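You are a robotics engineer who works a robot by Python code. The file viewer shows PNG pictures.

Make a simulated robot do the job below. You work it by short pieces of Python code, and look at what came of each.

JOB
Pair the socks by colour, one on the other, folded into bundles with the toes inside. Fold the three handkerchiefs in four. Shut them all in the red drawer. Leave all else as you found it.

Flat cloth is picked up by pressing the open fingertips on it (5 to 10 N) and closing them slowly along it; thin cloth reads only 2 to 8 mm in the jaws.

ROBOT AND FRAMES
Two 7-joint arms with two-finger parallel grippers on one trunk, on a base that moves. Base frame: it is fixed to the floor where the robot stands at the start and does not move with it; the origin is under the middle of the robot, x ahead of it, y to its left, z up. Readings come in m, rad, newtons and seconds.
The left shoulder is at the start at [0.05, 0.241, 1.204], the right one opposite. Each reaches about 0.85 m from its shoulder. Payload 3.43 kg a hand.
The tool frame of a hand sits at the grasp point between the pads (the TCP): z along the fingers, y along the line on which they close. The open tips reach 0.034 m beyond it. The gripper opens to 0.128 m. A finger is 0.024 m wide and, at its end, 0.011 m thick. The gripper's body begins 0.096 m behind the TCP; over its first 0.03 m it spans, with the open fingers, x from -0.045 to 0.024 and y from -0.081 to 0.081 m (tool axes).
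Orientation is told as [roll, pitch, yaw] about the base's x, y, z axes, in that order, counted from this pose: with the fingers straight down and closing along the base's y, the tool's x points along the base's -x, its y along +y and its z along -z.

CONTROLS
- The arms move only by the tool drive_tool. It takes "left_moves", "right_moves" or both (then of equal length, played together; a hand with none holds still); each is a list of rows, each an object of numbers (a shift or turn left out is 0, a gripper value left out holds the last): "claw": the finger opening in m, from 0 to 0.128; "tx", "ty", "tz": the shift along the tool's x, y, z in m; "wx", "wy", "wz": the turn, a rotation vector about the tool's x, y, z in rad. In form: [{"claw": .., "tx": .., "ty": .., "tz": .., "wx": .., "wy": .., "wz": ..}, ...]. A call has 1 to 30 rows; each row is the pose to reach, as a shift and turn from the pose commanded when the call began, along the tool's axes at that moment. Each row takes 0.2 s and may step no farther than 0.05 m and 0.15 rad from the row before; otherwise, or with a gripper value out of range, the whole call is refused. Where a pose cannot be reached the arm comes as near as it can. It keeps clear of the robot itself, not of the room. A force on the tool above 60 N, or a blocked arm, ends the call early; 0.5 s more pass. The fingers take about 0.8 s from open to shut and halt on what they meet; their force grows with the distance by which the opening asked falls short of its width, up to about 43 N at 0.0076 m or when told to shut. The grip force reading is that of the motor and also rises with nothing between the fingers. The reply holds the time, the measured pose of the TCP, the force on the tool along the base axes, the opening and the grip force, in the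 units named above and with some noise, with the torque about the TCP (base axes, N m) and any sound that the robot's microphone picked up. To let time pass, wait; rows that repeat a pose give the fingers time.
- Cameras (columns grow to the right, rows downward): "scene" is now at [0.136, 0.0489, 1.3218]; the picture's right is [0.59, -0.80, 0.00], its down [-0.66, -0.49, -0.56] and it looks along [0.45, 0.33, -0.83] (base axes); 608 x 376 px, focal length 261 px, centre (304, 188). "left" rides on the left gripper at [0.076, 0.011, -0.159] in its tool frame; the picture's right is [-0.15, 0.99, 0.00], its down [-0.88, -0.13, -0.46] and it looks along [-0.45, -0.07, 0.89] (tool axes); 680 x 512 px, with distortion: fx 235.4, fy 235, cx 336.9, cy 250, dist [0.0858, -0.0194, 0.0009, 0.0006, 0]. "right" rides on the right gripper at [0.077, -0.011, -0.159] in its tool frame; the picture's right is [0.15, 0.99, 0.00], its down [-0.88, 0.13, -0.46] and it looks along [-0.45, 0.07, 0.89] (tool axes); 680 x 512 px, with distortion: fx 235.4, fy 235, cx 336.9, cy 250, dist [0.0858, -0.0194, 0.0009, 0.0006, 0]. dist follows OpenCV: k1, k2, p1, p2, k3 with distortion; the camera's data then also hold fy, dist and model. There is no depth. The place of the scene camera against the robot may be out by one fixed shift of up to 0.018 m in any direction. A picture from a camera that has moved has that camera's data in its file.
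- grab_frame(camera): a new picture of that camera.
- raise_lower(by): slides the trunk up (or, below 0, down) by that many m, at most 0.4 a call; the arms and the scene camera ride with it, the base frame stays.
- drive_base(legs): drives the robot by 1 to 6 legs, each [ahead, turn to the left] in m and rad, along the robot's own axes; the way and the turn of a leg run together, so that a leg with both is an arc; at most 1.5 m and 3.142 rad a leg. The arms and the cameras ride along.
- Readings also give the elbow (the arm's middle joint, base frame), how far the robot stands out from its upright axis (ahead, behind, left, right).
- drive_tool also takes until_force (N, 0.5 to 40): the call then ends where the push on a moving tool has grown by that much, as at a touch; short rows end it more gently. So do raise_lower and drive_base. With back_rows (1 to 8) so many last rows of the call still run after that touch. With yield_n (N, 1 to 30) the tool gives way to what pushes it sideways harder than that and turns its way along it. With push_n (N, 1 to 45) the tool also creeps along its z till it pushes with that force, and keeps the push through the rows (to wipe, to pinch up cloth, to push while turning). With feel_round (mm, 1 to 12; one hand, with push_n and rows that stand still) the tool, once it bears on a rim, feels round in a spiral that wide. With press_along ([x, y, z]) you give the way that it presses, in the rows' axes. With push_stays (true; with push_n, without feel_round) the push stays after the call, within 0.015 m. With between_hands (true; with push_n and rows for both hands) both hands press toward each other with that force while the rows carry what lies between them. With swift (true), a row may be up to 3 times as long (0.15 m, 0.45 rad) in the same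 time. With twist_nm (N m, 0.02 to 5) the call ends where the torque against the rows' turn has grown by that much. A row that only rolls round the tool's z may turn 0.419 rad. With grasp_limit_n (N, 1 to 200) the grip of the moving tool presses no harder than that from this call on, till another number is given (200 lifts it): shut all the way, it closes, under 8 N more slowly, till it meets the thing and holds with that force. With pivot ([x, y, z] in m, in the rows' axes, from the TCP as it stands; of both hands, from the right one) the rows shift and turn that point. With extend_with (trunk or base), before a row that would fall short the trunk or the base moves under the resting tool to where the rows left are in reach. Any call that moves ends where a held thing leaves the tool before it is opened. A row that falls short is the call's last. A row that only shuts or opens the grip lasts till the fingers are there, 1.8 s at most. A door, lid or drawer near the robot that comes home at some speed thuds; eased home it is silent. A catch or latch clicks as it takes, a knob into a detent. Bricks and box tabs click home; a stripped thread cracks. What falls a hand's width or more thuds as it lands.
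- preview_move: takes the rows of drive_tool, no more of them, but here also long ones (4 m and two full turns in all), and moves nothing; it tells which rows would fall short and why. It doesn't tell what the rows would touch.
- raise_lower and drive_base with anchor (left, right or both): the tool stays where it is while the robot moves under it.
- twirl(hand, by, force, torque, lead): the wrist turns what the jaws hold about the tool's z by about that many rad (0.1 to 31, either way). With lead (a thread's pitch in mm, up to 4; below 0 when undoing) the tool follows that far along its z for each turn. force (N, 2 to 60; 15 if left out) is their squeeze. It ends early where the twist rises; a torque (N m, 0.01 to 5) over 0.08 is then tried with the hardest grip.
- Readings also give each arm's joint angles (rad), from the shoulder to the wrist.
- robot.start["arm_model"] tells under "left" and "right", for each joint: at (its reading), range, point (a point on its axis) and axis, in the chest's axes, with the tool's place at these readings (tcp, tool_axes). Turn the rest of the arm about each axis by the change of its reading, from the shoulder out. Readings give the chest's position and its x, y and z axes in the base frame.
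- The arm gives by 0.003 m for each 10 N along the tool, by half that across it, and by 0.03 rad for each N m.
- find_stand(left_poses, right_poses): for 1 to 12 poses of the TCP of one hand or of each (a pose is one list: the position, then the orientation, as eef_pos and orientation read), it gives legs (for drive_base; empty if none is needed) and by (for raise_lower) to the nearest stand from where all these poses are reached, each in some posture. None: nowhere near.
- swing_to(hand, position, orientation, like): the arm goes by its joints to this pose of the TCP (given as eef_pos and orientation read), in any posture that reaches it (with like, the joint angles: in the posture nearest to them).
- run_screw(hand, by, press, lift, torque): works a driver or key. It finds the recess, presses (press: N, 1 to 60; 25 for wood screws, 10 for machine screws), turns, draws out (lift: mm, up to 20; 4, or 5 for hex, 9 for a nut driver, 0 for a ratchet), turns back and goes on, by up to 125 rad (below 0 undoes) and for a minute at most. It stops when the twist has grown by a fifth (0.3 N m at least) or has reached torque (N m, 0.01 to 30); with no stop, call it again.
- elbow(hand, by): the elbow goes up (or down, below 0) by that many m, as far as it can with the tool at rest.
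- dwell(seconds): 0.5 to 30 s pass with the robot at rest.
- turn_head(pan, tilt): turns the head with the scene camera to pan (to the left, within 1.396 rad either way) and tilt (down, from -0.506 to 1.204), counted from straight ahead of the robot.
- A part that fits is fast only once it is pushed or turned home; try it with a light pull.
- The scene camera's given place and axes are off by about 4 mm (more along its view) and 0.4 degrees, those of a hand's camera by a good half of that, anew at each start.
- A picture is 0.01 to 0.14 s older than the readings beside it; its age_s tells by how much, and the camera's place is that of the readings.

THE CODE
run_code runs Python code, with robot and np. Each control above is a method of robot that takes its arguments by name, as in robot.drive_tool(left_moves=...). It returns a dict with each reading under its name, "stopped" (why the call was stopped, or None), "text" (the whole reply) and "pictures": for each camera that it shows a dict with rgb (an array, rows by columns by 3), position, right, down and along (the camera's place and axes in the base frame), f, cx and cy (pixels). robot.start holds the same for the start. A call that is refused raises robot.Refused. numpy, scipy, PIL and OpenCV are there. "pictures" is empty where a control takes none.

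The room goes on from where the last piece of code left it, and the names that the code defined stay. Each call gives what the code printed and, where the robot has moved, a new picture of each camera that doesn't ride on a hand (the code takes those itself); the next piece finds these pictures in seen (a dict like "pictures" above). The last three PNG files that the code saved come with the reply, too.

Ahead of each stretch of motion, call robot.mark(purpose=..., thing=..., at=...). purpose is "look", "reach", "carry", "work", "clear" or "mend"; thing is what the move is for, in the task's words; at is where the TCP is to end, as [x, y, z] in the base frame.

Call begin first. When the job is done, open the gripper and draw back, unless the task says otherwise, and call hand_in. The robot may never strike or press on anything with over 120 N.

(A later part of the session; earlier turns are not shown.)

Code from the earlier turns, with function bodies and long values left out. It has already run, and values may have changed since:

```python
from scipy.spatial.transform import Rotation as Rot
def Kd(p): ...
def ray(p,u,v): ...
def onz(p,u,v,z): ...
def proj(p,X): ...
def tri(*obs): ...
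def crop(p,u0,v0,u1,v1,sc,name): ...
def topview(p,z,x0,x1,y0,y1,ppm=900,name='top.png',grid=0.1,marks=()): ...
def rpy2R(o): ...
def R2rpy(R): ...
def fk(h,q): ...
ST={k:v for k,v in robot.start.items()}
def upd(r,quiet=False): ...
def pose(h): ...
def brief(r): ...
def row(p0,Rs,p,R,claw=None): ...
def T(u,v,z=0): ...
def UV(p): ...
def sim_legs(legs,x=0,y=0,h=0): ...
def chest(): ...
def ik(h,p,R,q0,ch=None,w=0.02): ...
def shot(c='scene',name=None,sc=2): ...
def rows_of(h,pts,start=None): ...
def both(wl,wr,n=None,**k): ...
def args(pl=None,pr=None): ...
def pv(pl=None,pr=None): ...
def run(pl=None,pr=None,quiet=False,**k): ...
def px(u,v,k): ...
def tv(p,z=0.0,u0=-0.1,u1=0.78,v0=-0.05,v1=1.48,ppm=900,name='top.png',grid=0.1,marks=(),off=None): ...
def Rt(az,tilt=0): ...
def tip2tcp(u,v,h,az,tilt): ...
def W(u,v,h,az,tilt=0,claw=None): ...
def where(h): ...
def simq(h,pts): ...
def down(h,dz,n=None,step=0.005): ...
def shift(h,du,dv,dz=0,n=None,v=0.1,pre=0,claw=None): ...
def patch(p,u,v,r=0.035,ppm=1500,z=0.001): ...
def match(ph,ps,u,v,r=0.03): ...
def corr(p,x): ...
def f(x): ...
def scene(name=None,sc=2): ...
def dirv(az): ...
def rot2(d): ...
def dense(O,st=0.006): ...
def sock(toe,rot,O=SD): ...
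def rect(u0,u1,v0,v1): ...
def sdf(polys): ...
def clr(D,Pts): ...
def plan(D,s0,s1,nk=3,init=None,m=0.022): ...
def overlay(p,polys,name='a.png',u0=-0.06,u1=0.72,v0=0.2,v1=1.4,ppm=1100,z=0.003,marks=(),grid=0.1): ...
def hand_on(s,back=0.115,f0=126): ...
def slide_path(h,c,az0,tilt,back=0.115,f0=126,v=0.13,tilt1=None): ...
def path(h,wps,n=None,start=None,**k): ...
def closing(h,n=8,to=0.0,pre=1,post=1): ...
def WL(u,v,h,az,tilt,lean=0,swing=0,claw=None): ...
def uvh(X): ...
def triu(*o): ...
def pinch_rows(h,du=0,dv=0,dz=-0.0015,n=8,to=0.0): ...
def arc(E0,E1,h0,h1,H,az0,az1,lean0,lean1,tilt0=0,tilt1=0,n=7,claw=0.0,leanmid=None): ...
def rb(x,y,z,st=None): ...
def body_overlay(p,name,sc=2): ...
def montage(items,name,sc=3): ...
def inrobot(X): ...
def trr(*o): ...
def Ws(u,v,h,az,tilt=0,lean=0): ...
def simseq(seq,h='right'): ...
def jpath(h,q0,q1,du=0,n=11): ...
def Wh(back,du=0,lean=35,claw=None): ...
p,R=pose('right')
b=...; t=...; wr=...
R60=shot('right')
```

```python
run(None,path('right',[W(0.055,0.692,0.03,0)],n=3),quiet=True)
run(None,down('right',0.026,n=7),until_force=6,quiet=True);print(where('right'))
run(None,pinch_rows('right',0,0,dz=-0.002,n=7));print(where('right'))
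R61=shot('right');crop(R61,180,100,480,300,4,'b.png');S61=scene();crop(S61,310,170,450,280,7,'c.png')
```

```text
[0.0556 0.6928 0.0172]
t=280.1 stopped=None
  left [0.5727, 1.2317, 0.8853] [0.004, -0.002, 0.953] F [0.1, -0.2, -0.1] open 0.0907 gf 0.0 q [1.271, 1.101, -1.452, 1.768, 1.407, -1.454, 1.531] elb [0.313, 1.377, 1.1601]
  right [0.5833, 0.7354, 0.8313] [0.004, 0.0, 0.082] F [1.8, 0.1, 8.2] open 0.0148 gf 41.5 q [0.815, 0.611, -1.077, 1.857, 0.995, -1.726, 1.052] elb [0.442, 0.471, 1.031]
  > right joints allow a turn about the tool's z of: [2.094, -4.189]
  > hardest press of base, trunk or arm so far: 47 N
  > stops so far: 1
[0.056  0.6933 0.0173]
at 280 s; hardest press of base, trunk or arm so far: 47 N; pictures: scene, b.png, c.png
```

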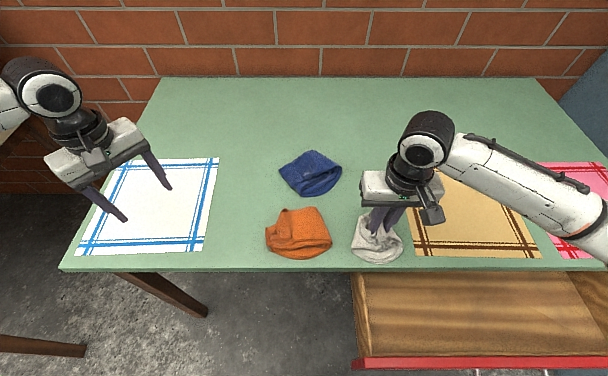

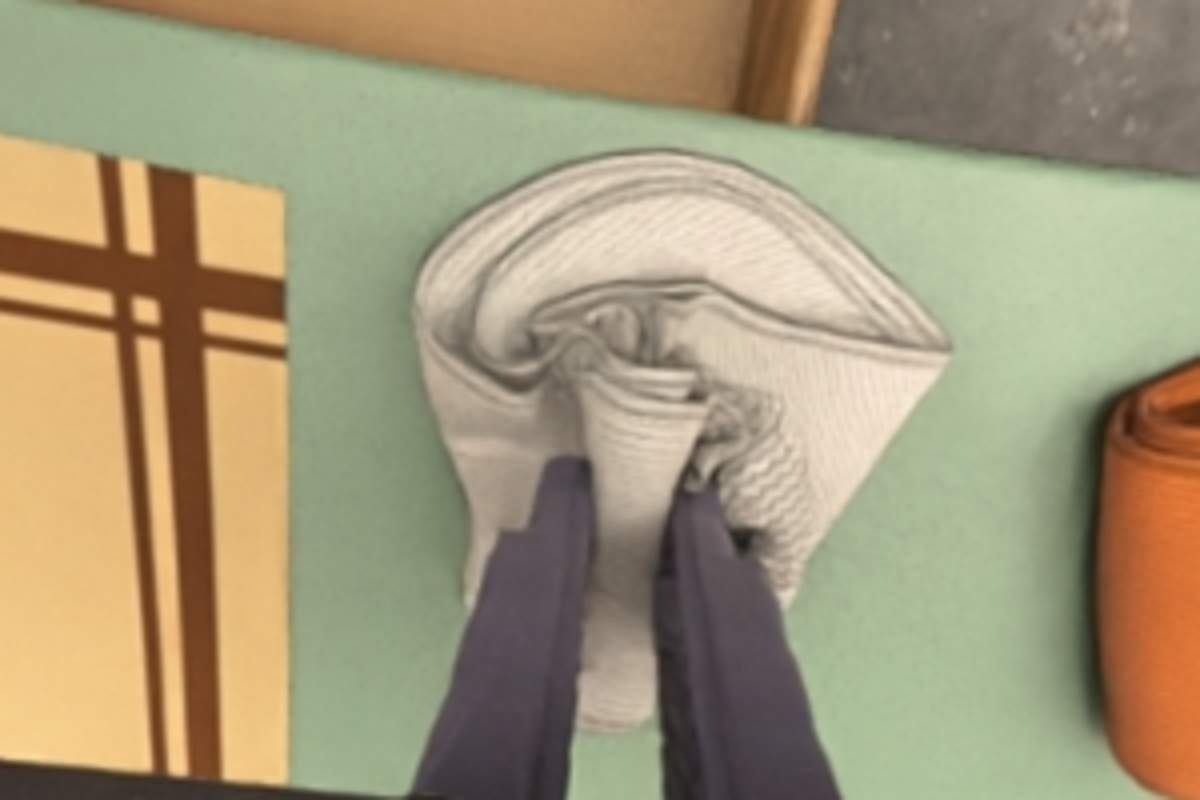

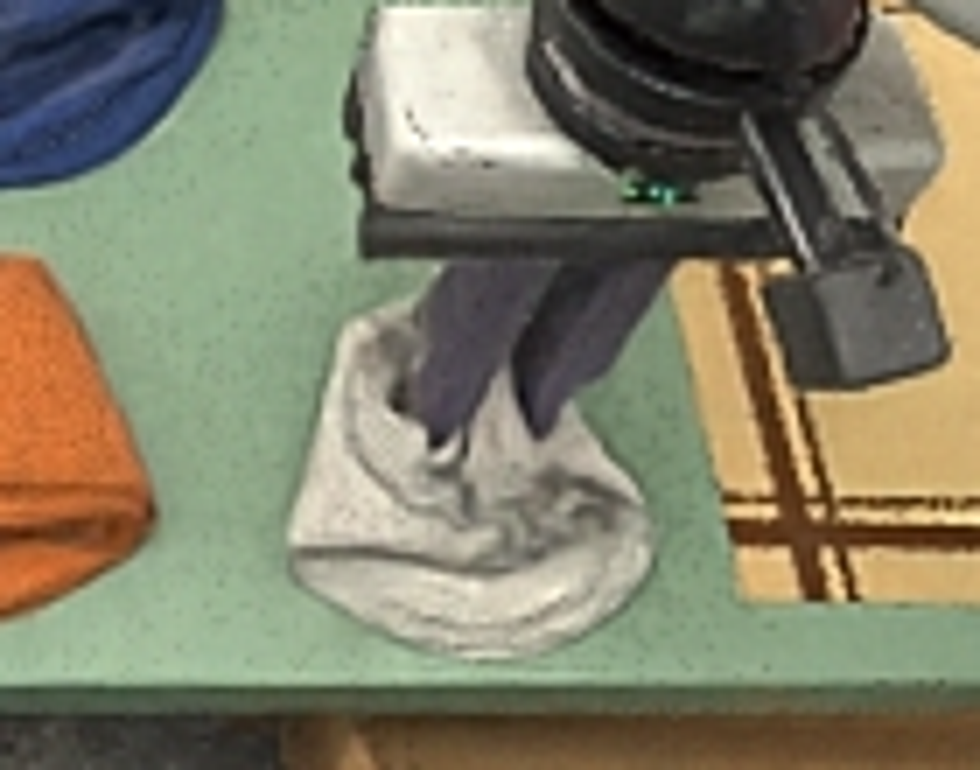

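```python
import inspect
print(where('right'), where('left'))
p=scene('s.png')
shot('right','r.png',1)
```

```text
[0.056  0.6933 0.0173] [0.0864 1.1886 0.0713]
at 280 s; hardest press of base, trunk or arm so far: 47 N; pictures: s.png, r.png
```

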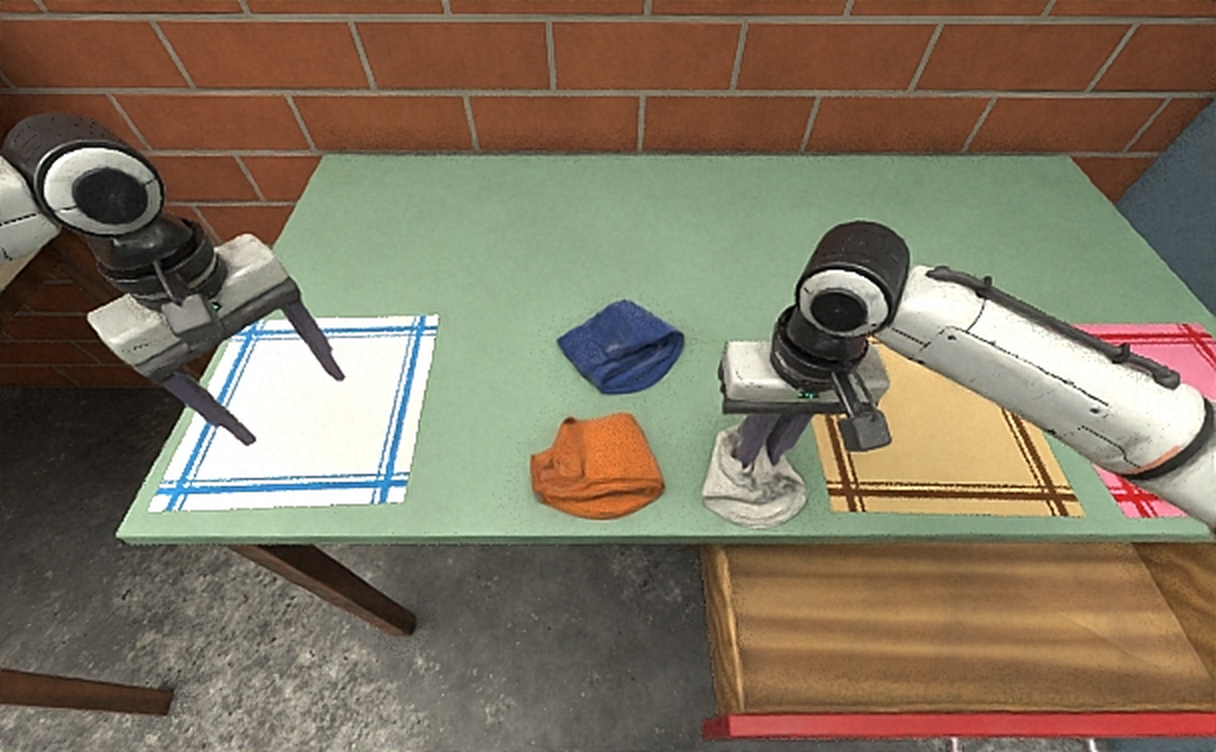

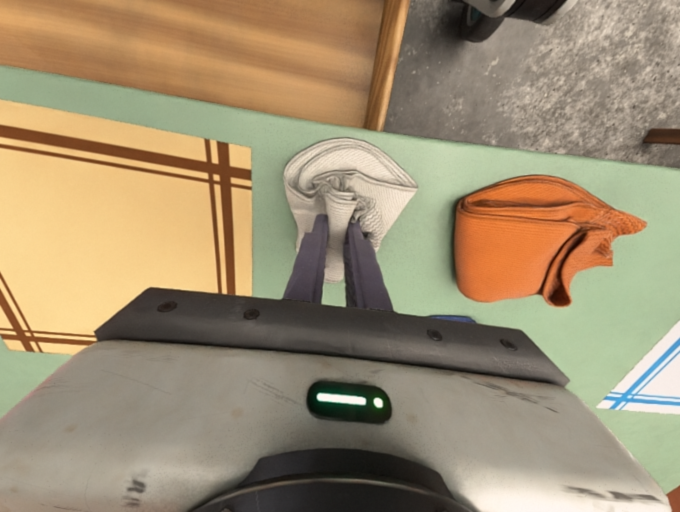

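```python
robot.mark(purpose="carry",thing="white sock bundle",at=list(T(-0.088,0.22,-0.12)))
pr=path('right',[W(0.054,0.69,0.06,0,0),W(0.04,0.675,0.095,0,0)],v=0.12)
pv(None,pr);run(None,pr)
p=scene('s.png');shot('right','r.png',1.5)
crop(p,320,170,440,290,7,'c.png')
```

```text
preview(6 rows): every row is in reach
t=281.8 stopped=None
  left [0.5729, 1.2316, 0.8854] [0.004, -0.002, 0.953] F [0.3, -0.7, 0.5] open 0.0907 gf 0.1 q [1.272, 1.103, -1.45, 1.768, 1.408, -1.457, 1.531] elb [0.313, 1.377, 1.1601]
  right [0.5681, 0.715, 0.9062] [0.0, 0.004, 0.082] F [-0.2, 1.6, 0.7] open 0.0144 gf 40.3 q [1.005, 0.728, -1.107, 2.019, 1.223, -1.801, 1.162] elb [0.456, 0.443, 1.081]
  > right joints allow a turn about the tool's z of: [1.92, -4.189]
  > hardest press of base, trunk or arm so far: 47 N
  > stops so far: 1
at 283 s; hardest press of base, trunk or arm so far: 47 N; pictures: scene, s.png, r.png, c.png
```

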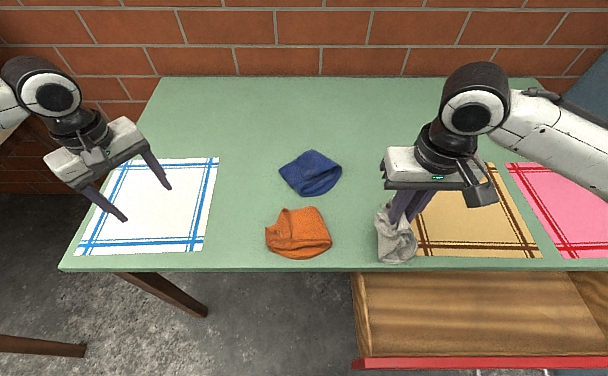

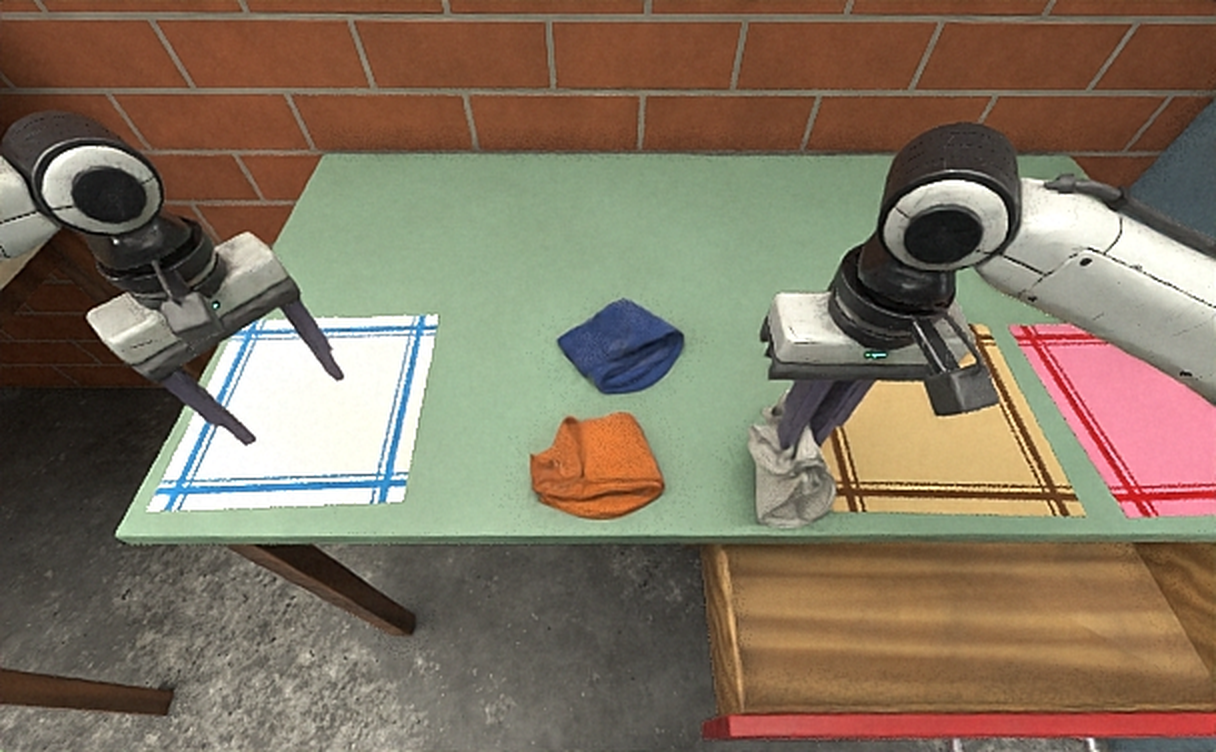

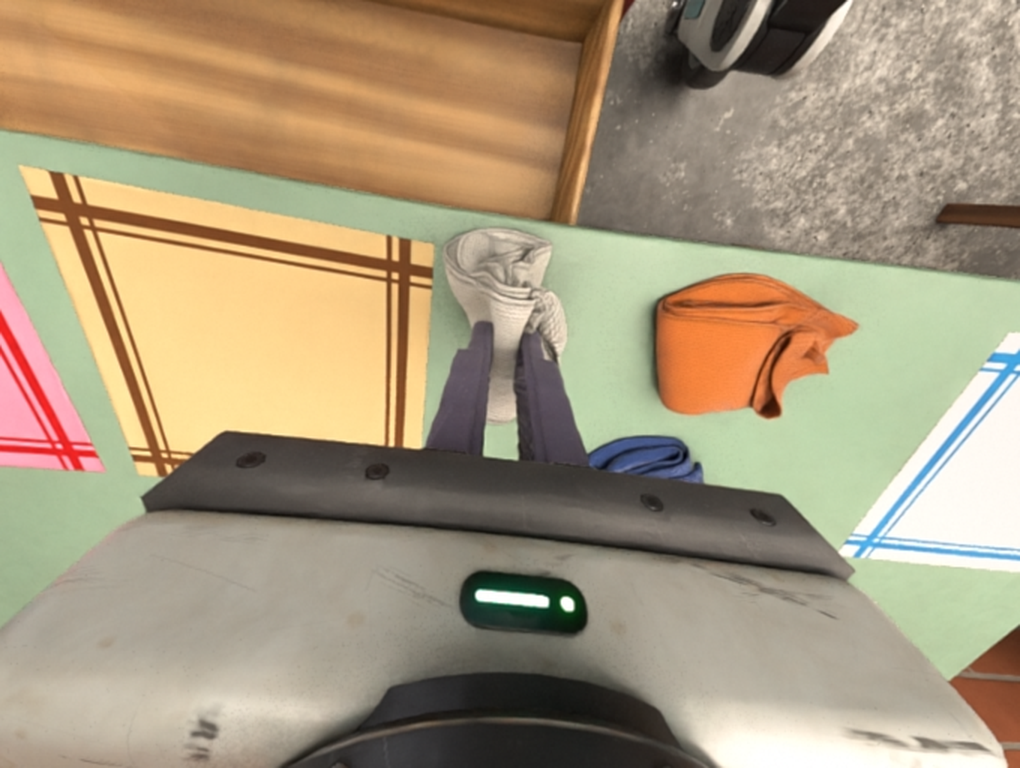

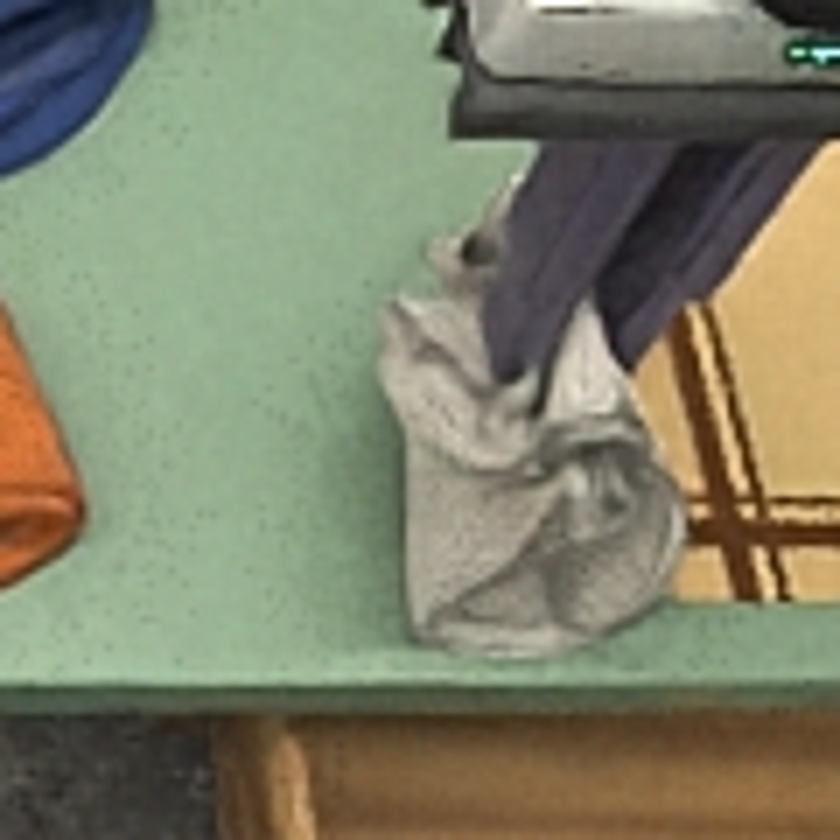

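```python
ps=scene();prr=shot('right')
print(triu((ps,380,260.5),(prr,364,162)))
wps=[W(-0.03,0.60,0.10,0,0),W(-0.082,0.48,0.09,0,0),W(-0.086,0.32,0.02,0,0),W(-0.086,0.235,-0.05,0,0),W(-0.086,0.23,-0.10,0,0)]
pr=path('right',wps,v=0.2)
pv(None,pr);simq('right',pr)
```

```text
(array([-0.011,  0.696,  0.004]), [0.0018, 0.0018])
preview(17 rows): every row is in reach
right 0 [ 1.    0.76 -1.1   2.05  1.23 -1.8   1.17] 0.0 0.0 elbow uvz [-0.1   0.41] 1.08
right 4 [ 0.84  1.31 -1.02  2.39  1.34 -1.59  1.03] 0.0 0.0 elbow uvz [-0.23  0.31] 1.15
right 8 [ 0.75  1.79 -1.17  2.24  1.44 -1.15  0.52] 0.0 0.0 elbow uvz [-0.33  0.3 ] 1.25
right 12 [ 0.67  1.74 -1.35  1.73  1.61 -0.89  0.01] 0.0 0.0 elbow uvz [-0.32  0.29] 1.23
right 16 [ 0.59  1.5  -1.44  1.34  1.74 -0.73 -0.23] 0.0 0.0 elbow uvz [-0.28  0.3 ] 1.17
at 284 s; hardest press of base, trunk or arm so far: 47 N; pictures: scene
```

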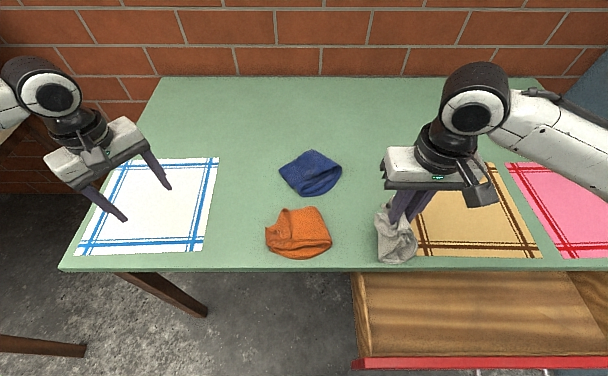

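```python
wps=[W(0.015,0.66,0.125,0,0),W(-0.04,0.58,0.13,0,0),W(-0.084,0.47,0.105,0,0),W(-0.09,0.32,0.03,0,0),W(-0.09,0.235,-0.04,0,0),W(-0.09,0.225,-0.085,0,0)]
pr=path('right',wps,v=0.18)
t=pv(None,pr)
if 'short' not in t: run(None,pr)
print(where('right'))
p=scene('s.png');shot('right','r.png',1.5)
```

```text
preview(19 rows): every row is in reach
t=287.9 stopped=None
  left [0.5729, 1.2317, 0.8853] [0.004, -0.002, 0.953] F [0.3, -0.3, 0.7] open 0.0907 gf 0.0 q [1.272, 1.103, -1.452, 1.768, 1.408, -1.456, 1.531] elb [0.313, 1.377, 1.1601]
  right [0.4771, 0.2562, 0.7291] [-0.003, 0.002, 0.087] F [0.8, 1.7, 1.4] open 0.0144 gf 40.6 q [0.653, 1.543, -1.489, 1.372, 1.751, -0.75, -0.246] elb [0.276, 0.31, 1.182]
  > right joints allow a turn about the tool's z of: [3.142, -2.618]
  > hardest press of base, trunk or arm so far: 47 N
  > stops so far: 1
[-0.0895  0.2243 -0.0849]
at 288 s; hardest press of base, trunk or arm so far: 47 N; pictures: scene, s.png, r.png
```

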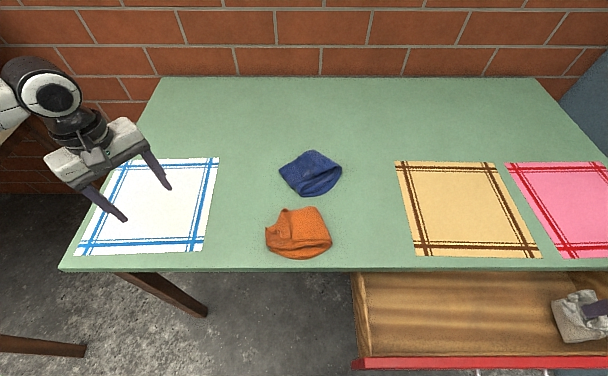

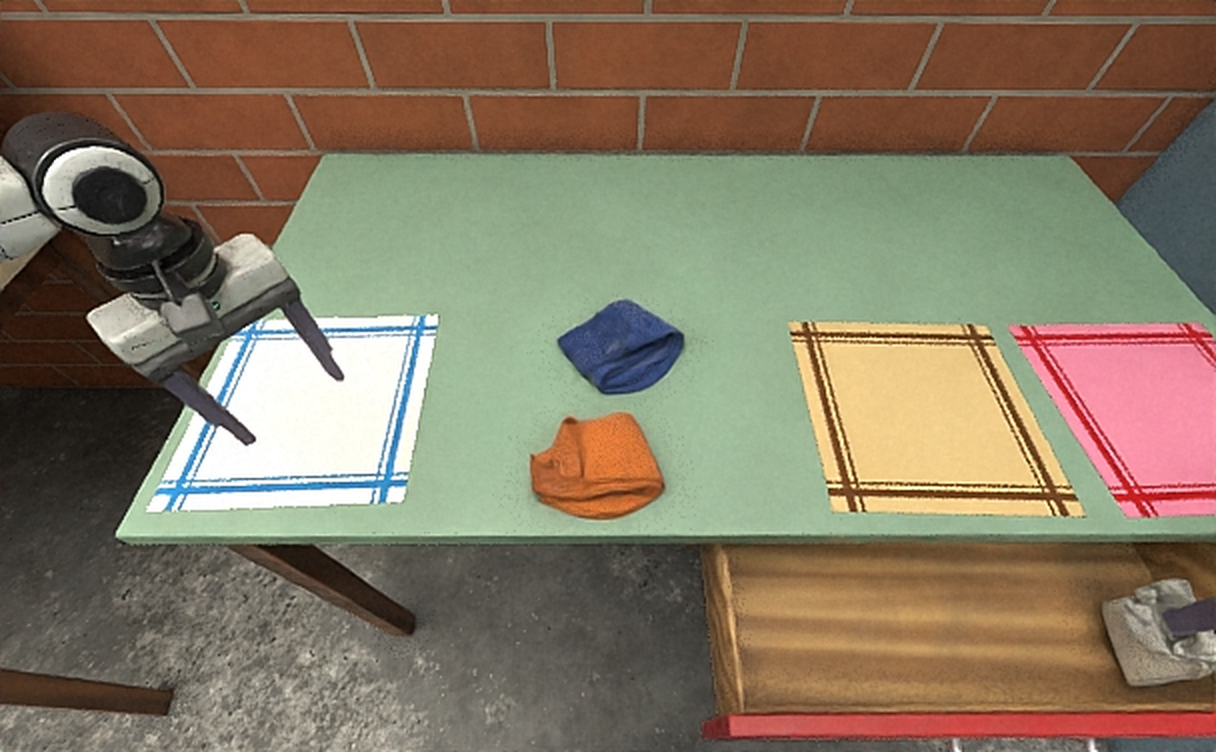

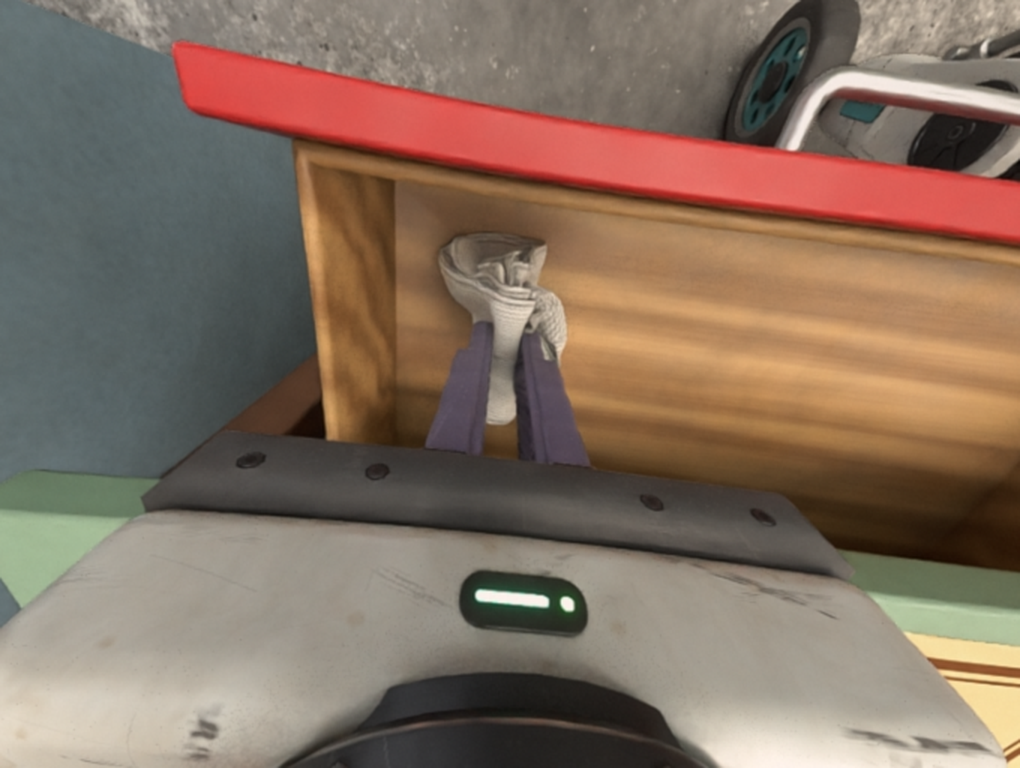

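```python
pr=path('right',[W(-0.086,0.225,-0.12,0,0),W(-0.084,0.225,-0.17,0,0)],n=17,ease=False)
run(None,pr,until_force=6)
print(where('right'))
p=scene('s.png');shot('right','r.png',1.5)
```

```text
t=291.5 stopped=stopped in row 16 (right hand): the force on the tool changed by as much as was asked; the commanded pose now lies on the row's line, as far along as the tool got
  left [0.5728, 1.2318, 0.8851] [0.004, -0.002, 0.953] F [0.3, -0.5, 0.7] open 0.0907 gf 0.1 q [1.272, 1.103, -1.452, 1.768, 1.408, -1.456, 1.531] elb [0.313, 1.377, 1.1601]
  right [0.4837, 0.257, 0.6636] [-0.002, -0.007, 0.078] F [0.7, -0.4, 5.3] open 0.0144 gf 40.0 q [0.569, 1.354, -1.497, 1.145, 1.831, -0.658, -0.333] elb [0.304, 0.323, 1.132]
  > right joints allow a turn about the tool's z of: [3.316, -2.618]
  > hardest press of base, trunk or arm so far: 47 N
  > stops so far: 1
  > stopped in row 16 (right hand): the force on the tool changed by as much as was asked; the commanded pose now lies on the row's line, as far along as the tool got
[-0.0834  0.2246 -0.1504]
at 291 s; hardest press of base, trunk or arm so far: 47 N; pictures: scene, s.png, r.png
```

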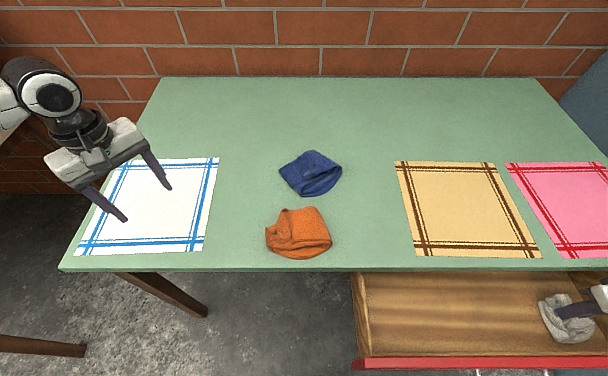

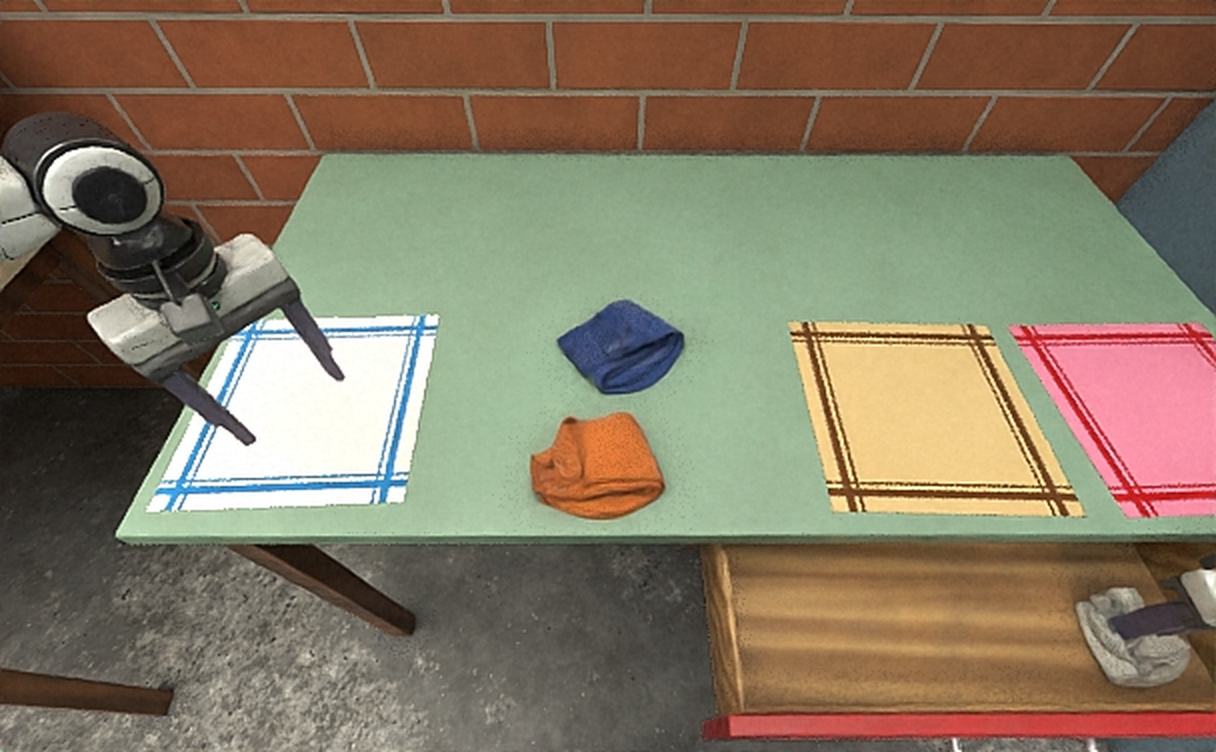

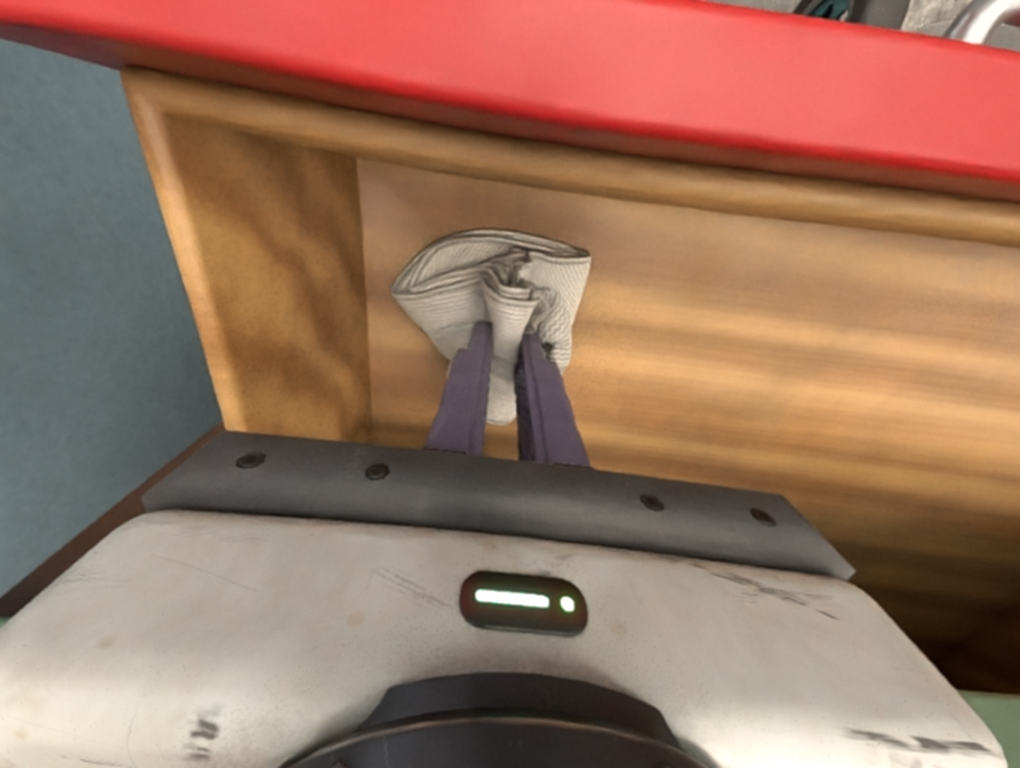

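```python
robot.mark(purpose="clear",thing="white sock bundle",at=list(T(-0.086,0.235,-0.05)))
p0,R0=pose('right');c=ST['right_opening']
pr=[(p0+[0,0,-0.0005],R0,c+(0.062-c)*(i+1)/5) for i in range(5)]+[(p0,R0,0.062)]
pr+=path('right',[W(-0.084,0.225,-0.11,0,0,0.064),W(-0.087,0.24,-0.05,0,0,0.064)],v=0.16,start=(p0,R0),claw0=0.062)
run(None,pr)
p=scene('s.png');shot('right','r.png',1.5)
```

```text
t=294.4 stopped=None
  left [0.5729, 1.2316, 0.8853] [0.004, -0.002, 0.953] F [0.2, -0.3, 0.6] open 0.0907 gf 0.0 q [1.272, 1.103, -1.452, 1.768, 1.408, -1.456, 1.531] elb [0.313, 1.377, 1.1601]
  right [0.4795, 0.2722, 0.7634] [0.002, 0.002, 0.086] F [2.0, -0.7, 0.7] open 0.0623 gf 0.0 q [0.648, 1.623, -1.41, 1.504, 1.693, -0.819, -0.159] elb [0.262, 0.307, 1.203]
  > right joints allow a turn about the tool's z of: [3.142, -2.793]
  > hardest press of base, trunk or arm so far: 47 N
  > stops so far: 1
at 294 s; hardest press of base, trunk or arm so far: 47 N; pictures: scene, s.png, r.png
```

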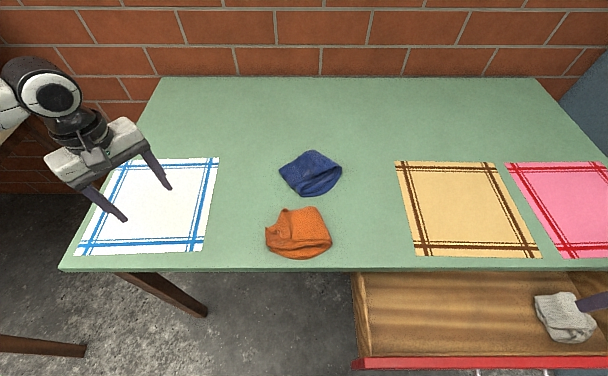

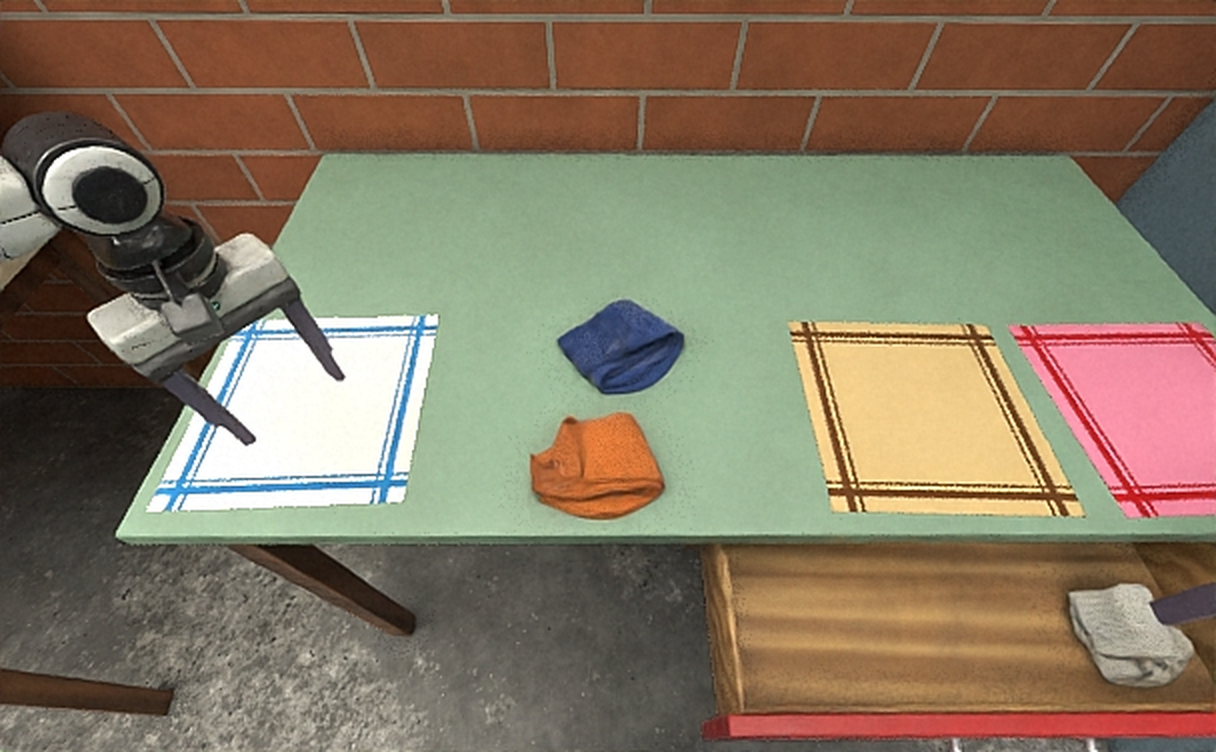

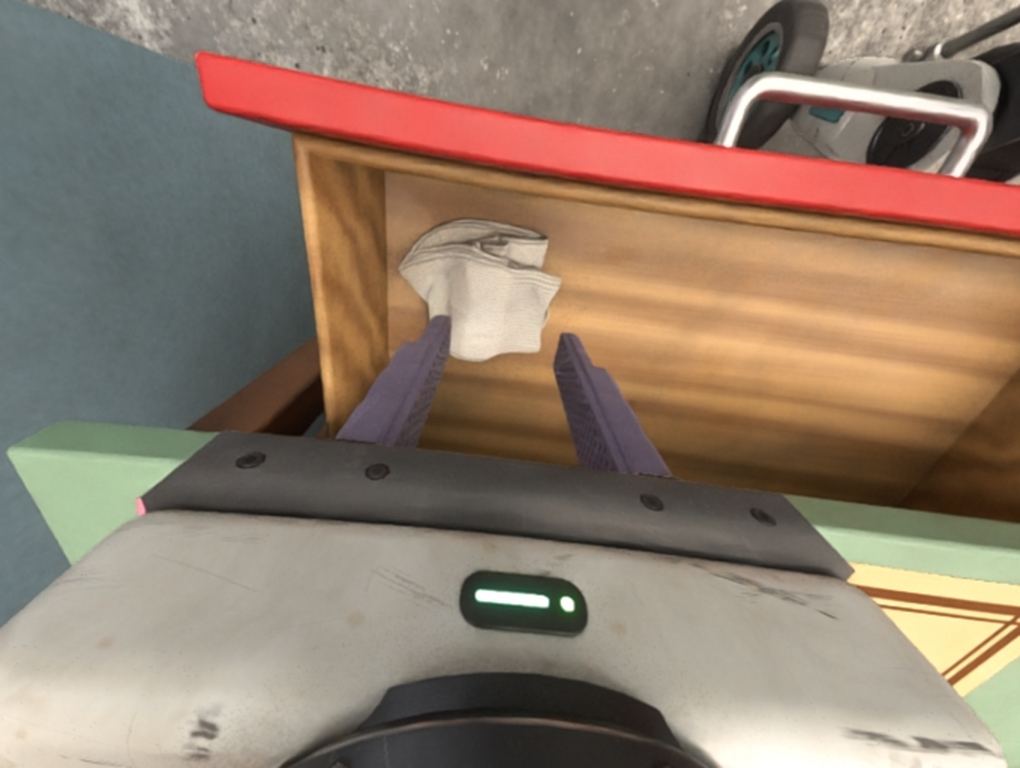

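```python
p=scene()
tv(p,z=0.016,u0=-0.05,u1=0.33,v0=0.72,v1=1.0,ppm=2800,name='top.png',grid=0.05)
```

```text
at 294 s; hardest press of base, trunk or arm so far: 47 N; pictures: top.png
```

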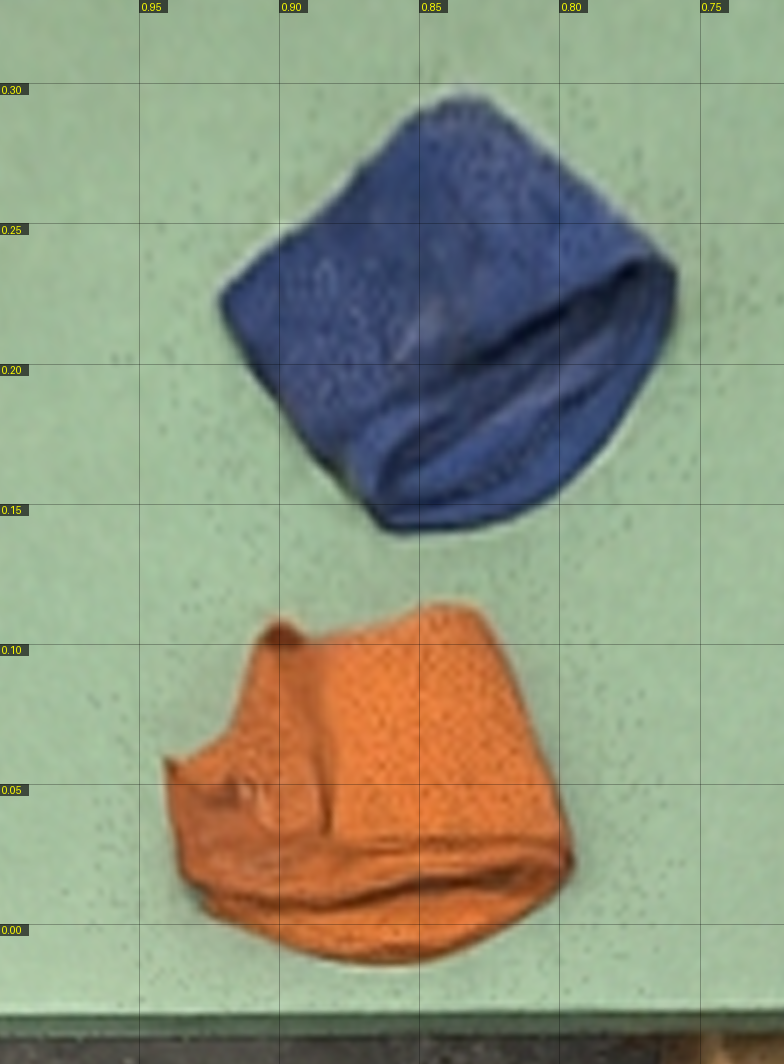

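```python
robot.mark(purpose="reach",thing="orange sock bundle",at=list(T(0.058,0.858,0.051)))
wps=[W(-0.086,0.33,0.025,0,0),W(-0.055,0.50,0.06,0,0),W(0.01,0.69,0.08,0,0),W(0.056,0.845,0.07,0,0),W(0.058,0.858,0.038,0,0,0.066)]
pr=path('right',wps,v=0.22)
t=pv(None,pr)
if 'short' not in t:
    run(None,pr,quiet=True)
    shot('right','r0.png',1.5)
    run(None,down('right',0.03,8),until_force=6)
print(where('right'))
p=scene('s.png');shot('right','r.png',1.5)
```

```text
preview(19 rows): every row is in reach
t=300.8 stopped=None
  left [0.5729, 1.2316, 0.8852] [0.004, -0.002, 0.953] F [0.3, -0.3, 0.7] open 0.0907 gf 0.1 q [1.272, 1.103, -1.452, 1.768, 1.408, -1.456, 1.531] elb [0.313, 1.377, 1.1601]
  right [0.6213, 0.8909, 0.8214] [0.004, 0.0, 0.084] F [1.5, -1.3, 3.2] open 0.0655 gf 0.1 q [1.059, 0.15, -1.326, 1.358, 1.045, -1.602, 1.141] elb [0.503, 0.613, 1.057]
  > right joints allow a turn about the tool's z of: [2.443, -4.189]
  > hardest press of base, trunk or arm so far: 47 N
  > stops so far: 1
[0.1062 0.845  0.0074]
at 301 s; hardest press of base, trunk or arm so far: 47 N; pictures: scene, r0.png, s.png, r.png
```

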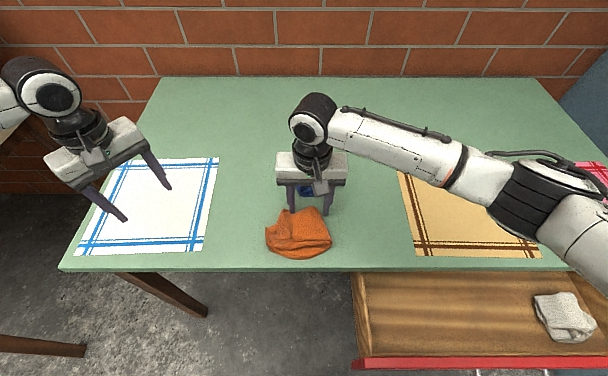

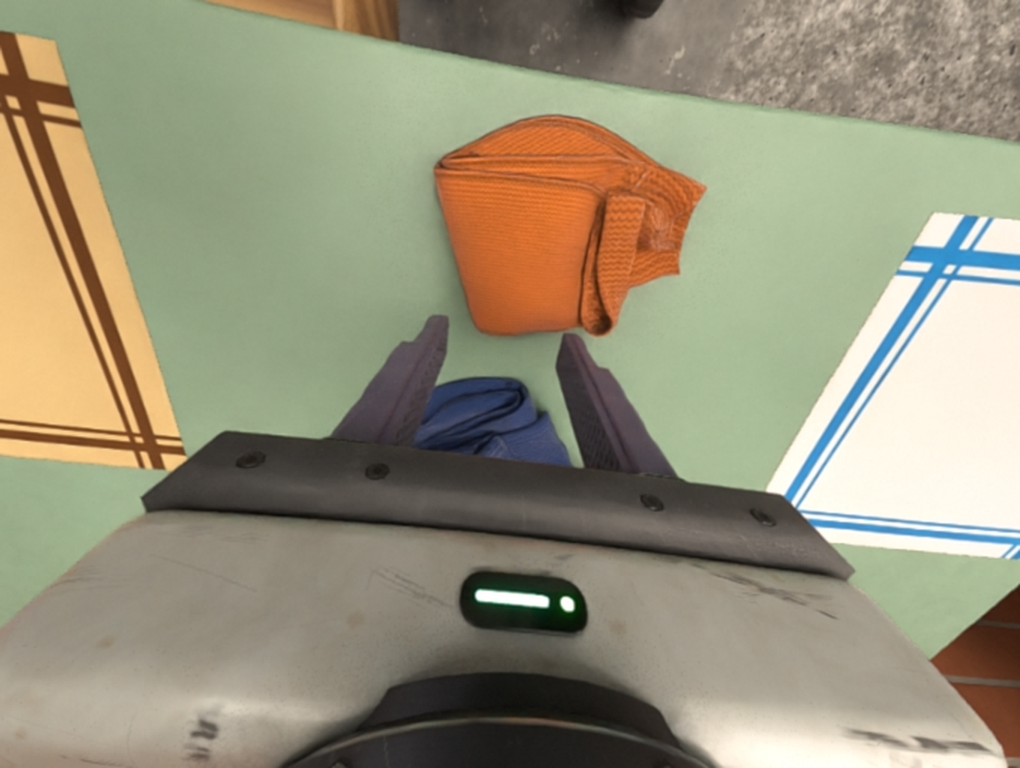

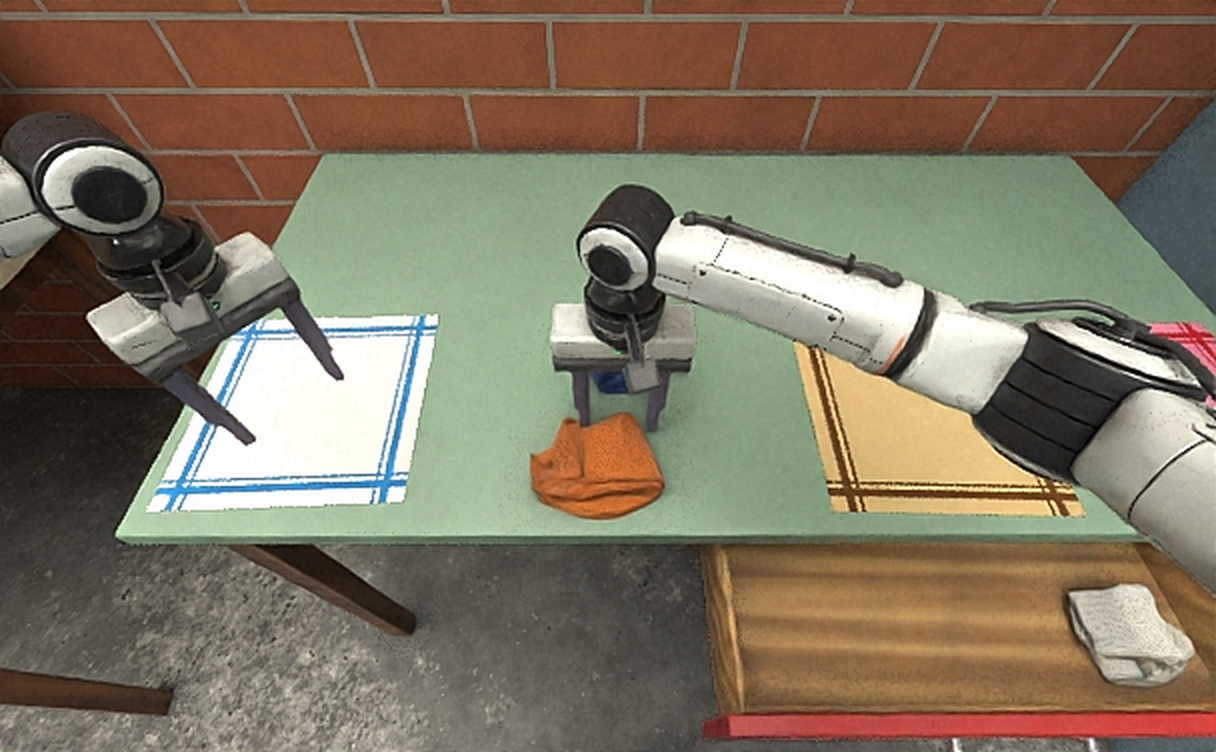

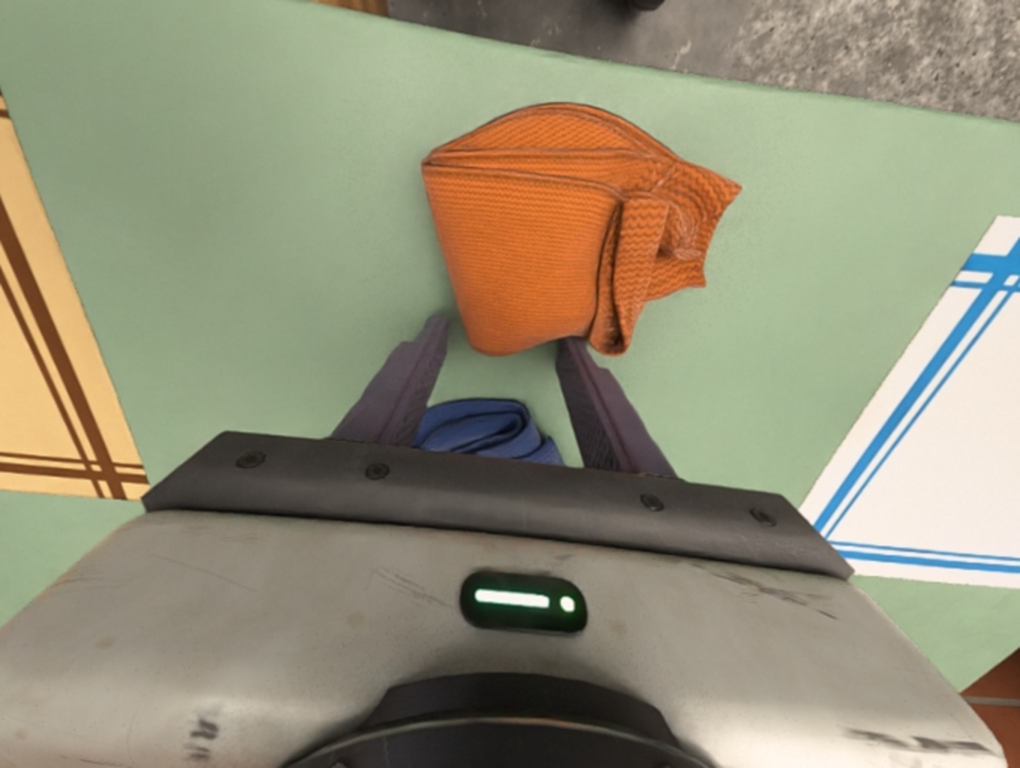

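```python
import types
G=globals()
used=set()
def names(co):
    s=set(co.co_names)
    for k in co.co_consts:
        if isinstance(k,types.CodeType): s|=names(k)
    return s
for k_,f_ in list(G.items()):
    if isinstance(f_,types.FunctionType) and f_.__globals__ is G and k_!='names':
        for n_ in names(f_.__code__):
            if n_ in G and not isinstance(G[n_],(types.FunctionType,types.ModuleType,type)): used.add((n_,k_))
from collections import defaultdict
dd=defaultdict(list)
for a_,b_ in used: dd[a_].append(b_)
for a_ in dd: print(a_,dd[a_])
print(R0)
```

```text
ev ['pinch_rows', 'tv', 'T', 'shift', 'UV', 'tip2tcp']
ST ['simq', '_path', 'chest', 'closing', 'pinch_rows', 'f', 'rb', 'pose', 'brief', 'simseq', 'inrobot', 'upd']
C0 ['T', 'UV']
A ['jpath']
XS ['scene']
LOG ['upd', 'f']
ZT ['uvh', 'where', 'T']
HB ['Wh']
eu ['pinch_rows', 'tv', 'T', 'shift', 'UV', 'tip2tcp']
x ['ik', 'plan']
TH ['WL', 'Rt']
du_ ['Ws']
robot ['pv', 'run', 'shot']
c ['jpath']
AM ['fk', 'ik']
R0 ['R2rpy', 'rpy2R']
[[-0.99693512 -0.07790682  0.00713449]
 [-0.07791902  0.99695864 -0.00144848]
 [-0.00699994 -0.00199995 -0.9999735 ]]
at 301 s; hardest press of base, trunk or arm so far: 47 N; pictures: none, as the robot has not moved
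```

```python
_RREF=np.diag([-1.,1.,-1.]);R0=_RREF.copy()
def rpy2R(o): return Rot.from_euler('xyz',o).as_matrix()@_RREF
def R2rpy(R): return Rot.from_matrix(R@_RREF.T).as_euler('xyz')
print(pose('right')[1].round(3)); print(W(0,0,0,0)[1].round(3))
robot.mark(purpose="mend",thing="orange sock bundle",at=list(T(0.058,0.858,0.051)))
pr=path('right',[W(0.104,0.846,0.04,0,0),W(0.075,0.854,0.052,0,0),W(0.058,0.858,0.038,0,0)],v=0.14)
t=pv(None,pr)
if 'short' not in t:
    run(None,pr,quiet=True);print(where('right'))
    if abs(where('right')[0]-0.058)<0.005: run(None,down('right',0.03,8),until_force=6)
print(where('right'))
p=scene('s.png');_=shot('right','r.png',1.5)
```

```text
[[-0.996 -0.084 -0.   ]
 [-0.084  0.996  0.004]
 [-0.     0.004 -1.   ]]
[[-0.997 -0.083  0.   ]
 [-0.083  0.997  0.   ]
 [ 0.     0.    -1.   ]]
preview(6 rows): every row is in reach
[0.058  0.8582 0.0386]
t=305.1 stopped=stopped in row 8 (right hand): the force on the tool changed by as much as was asked; the commanded pose now lies on the row's line, as far along as the tool got
  left [0.5726, 1.2315, 0.8853] [0.004, -0.002, 0.953] F [0.4, -0.5, 0.8] open 0.0907 gf 0.0 q [1.271, 1.101, -1.452, 1.766, 1.407, -1.454, 1.531] elb [0.313, 1.377, 1.1601]
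  right [0.5719, 0.9007, 0.8277] [-0.002, 0.002, 0.084] F [3.5, -0.5, 6.7] open 0.0652 gf 0.1 q [1.026, 0.159, -1.351, 1.531, 1.028, -1.658, 1.293] elb [0.498, 0.61, 1.048]
  > right joints allow a turn about the tool's z of: [2.094, -4.363]
  > hardest press of base, trunk or arm so far: 47 N
  > stops so far: 1
  > stopped in row 8 (right hand): the force on the tool changed by as much as was asked; the commanded pose now lies on the row's line, as far along as the tool got
[0.0584 0.8588 0.0137]
at 305 s; hardest press of base, trunk or arm so far: 47 N; pictures: scene, s.png, r.png
```

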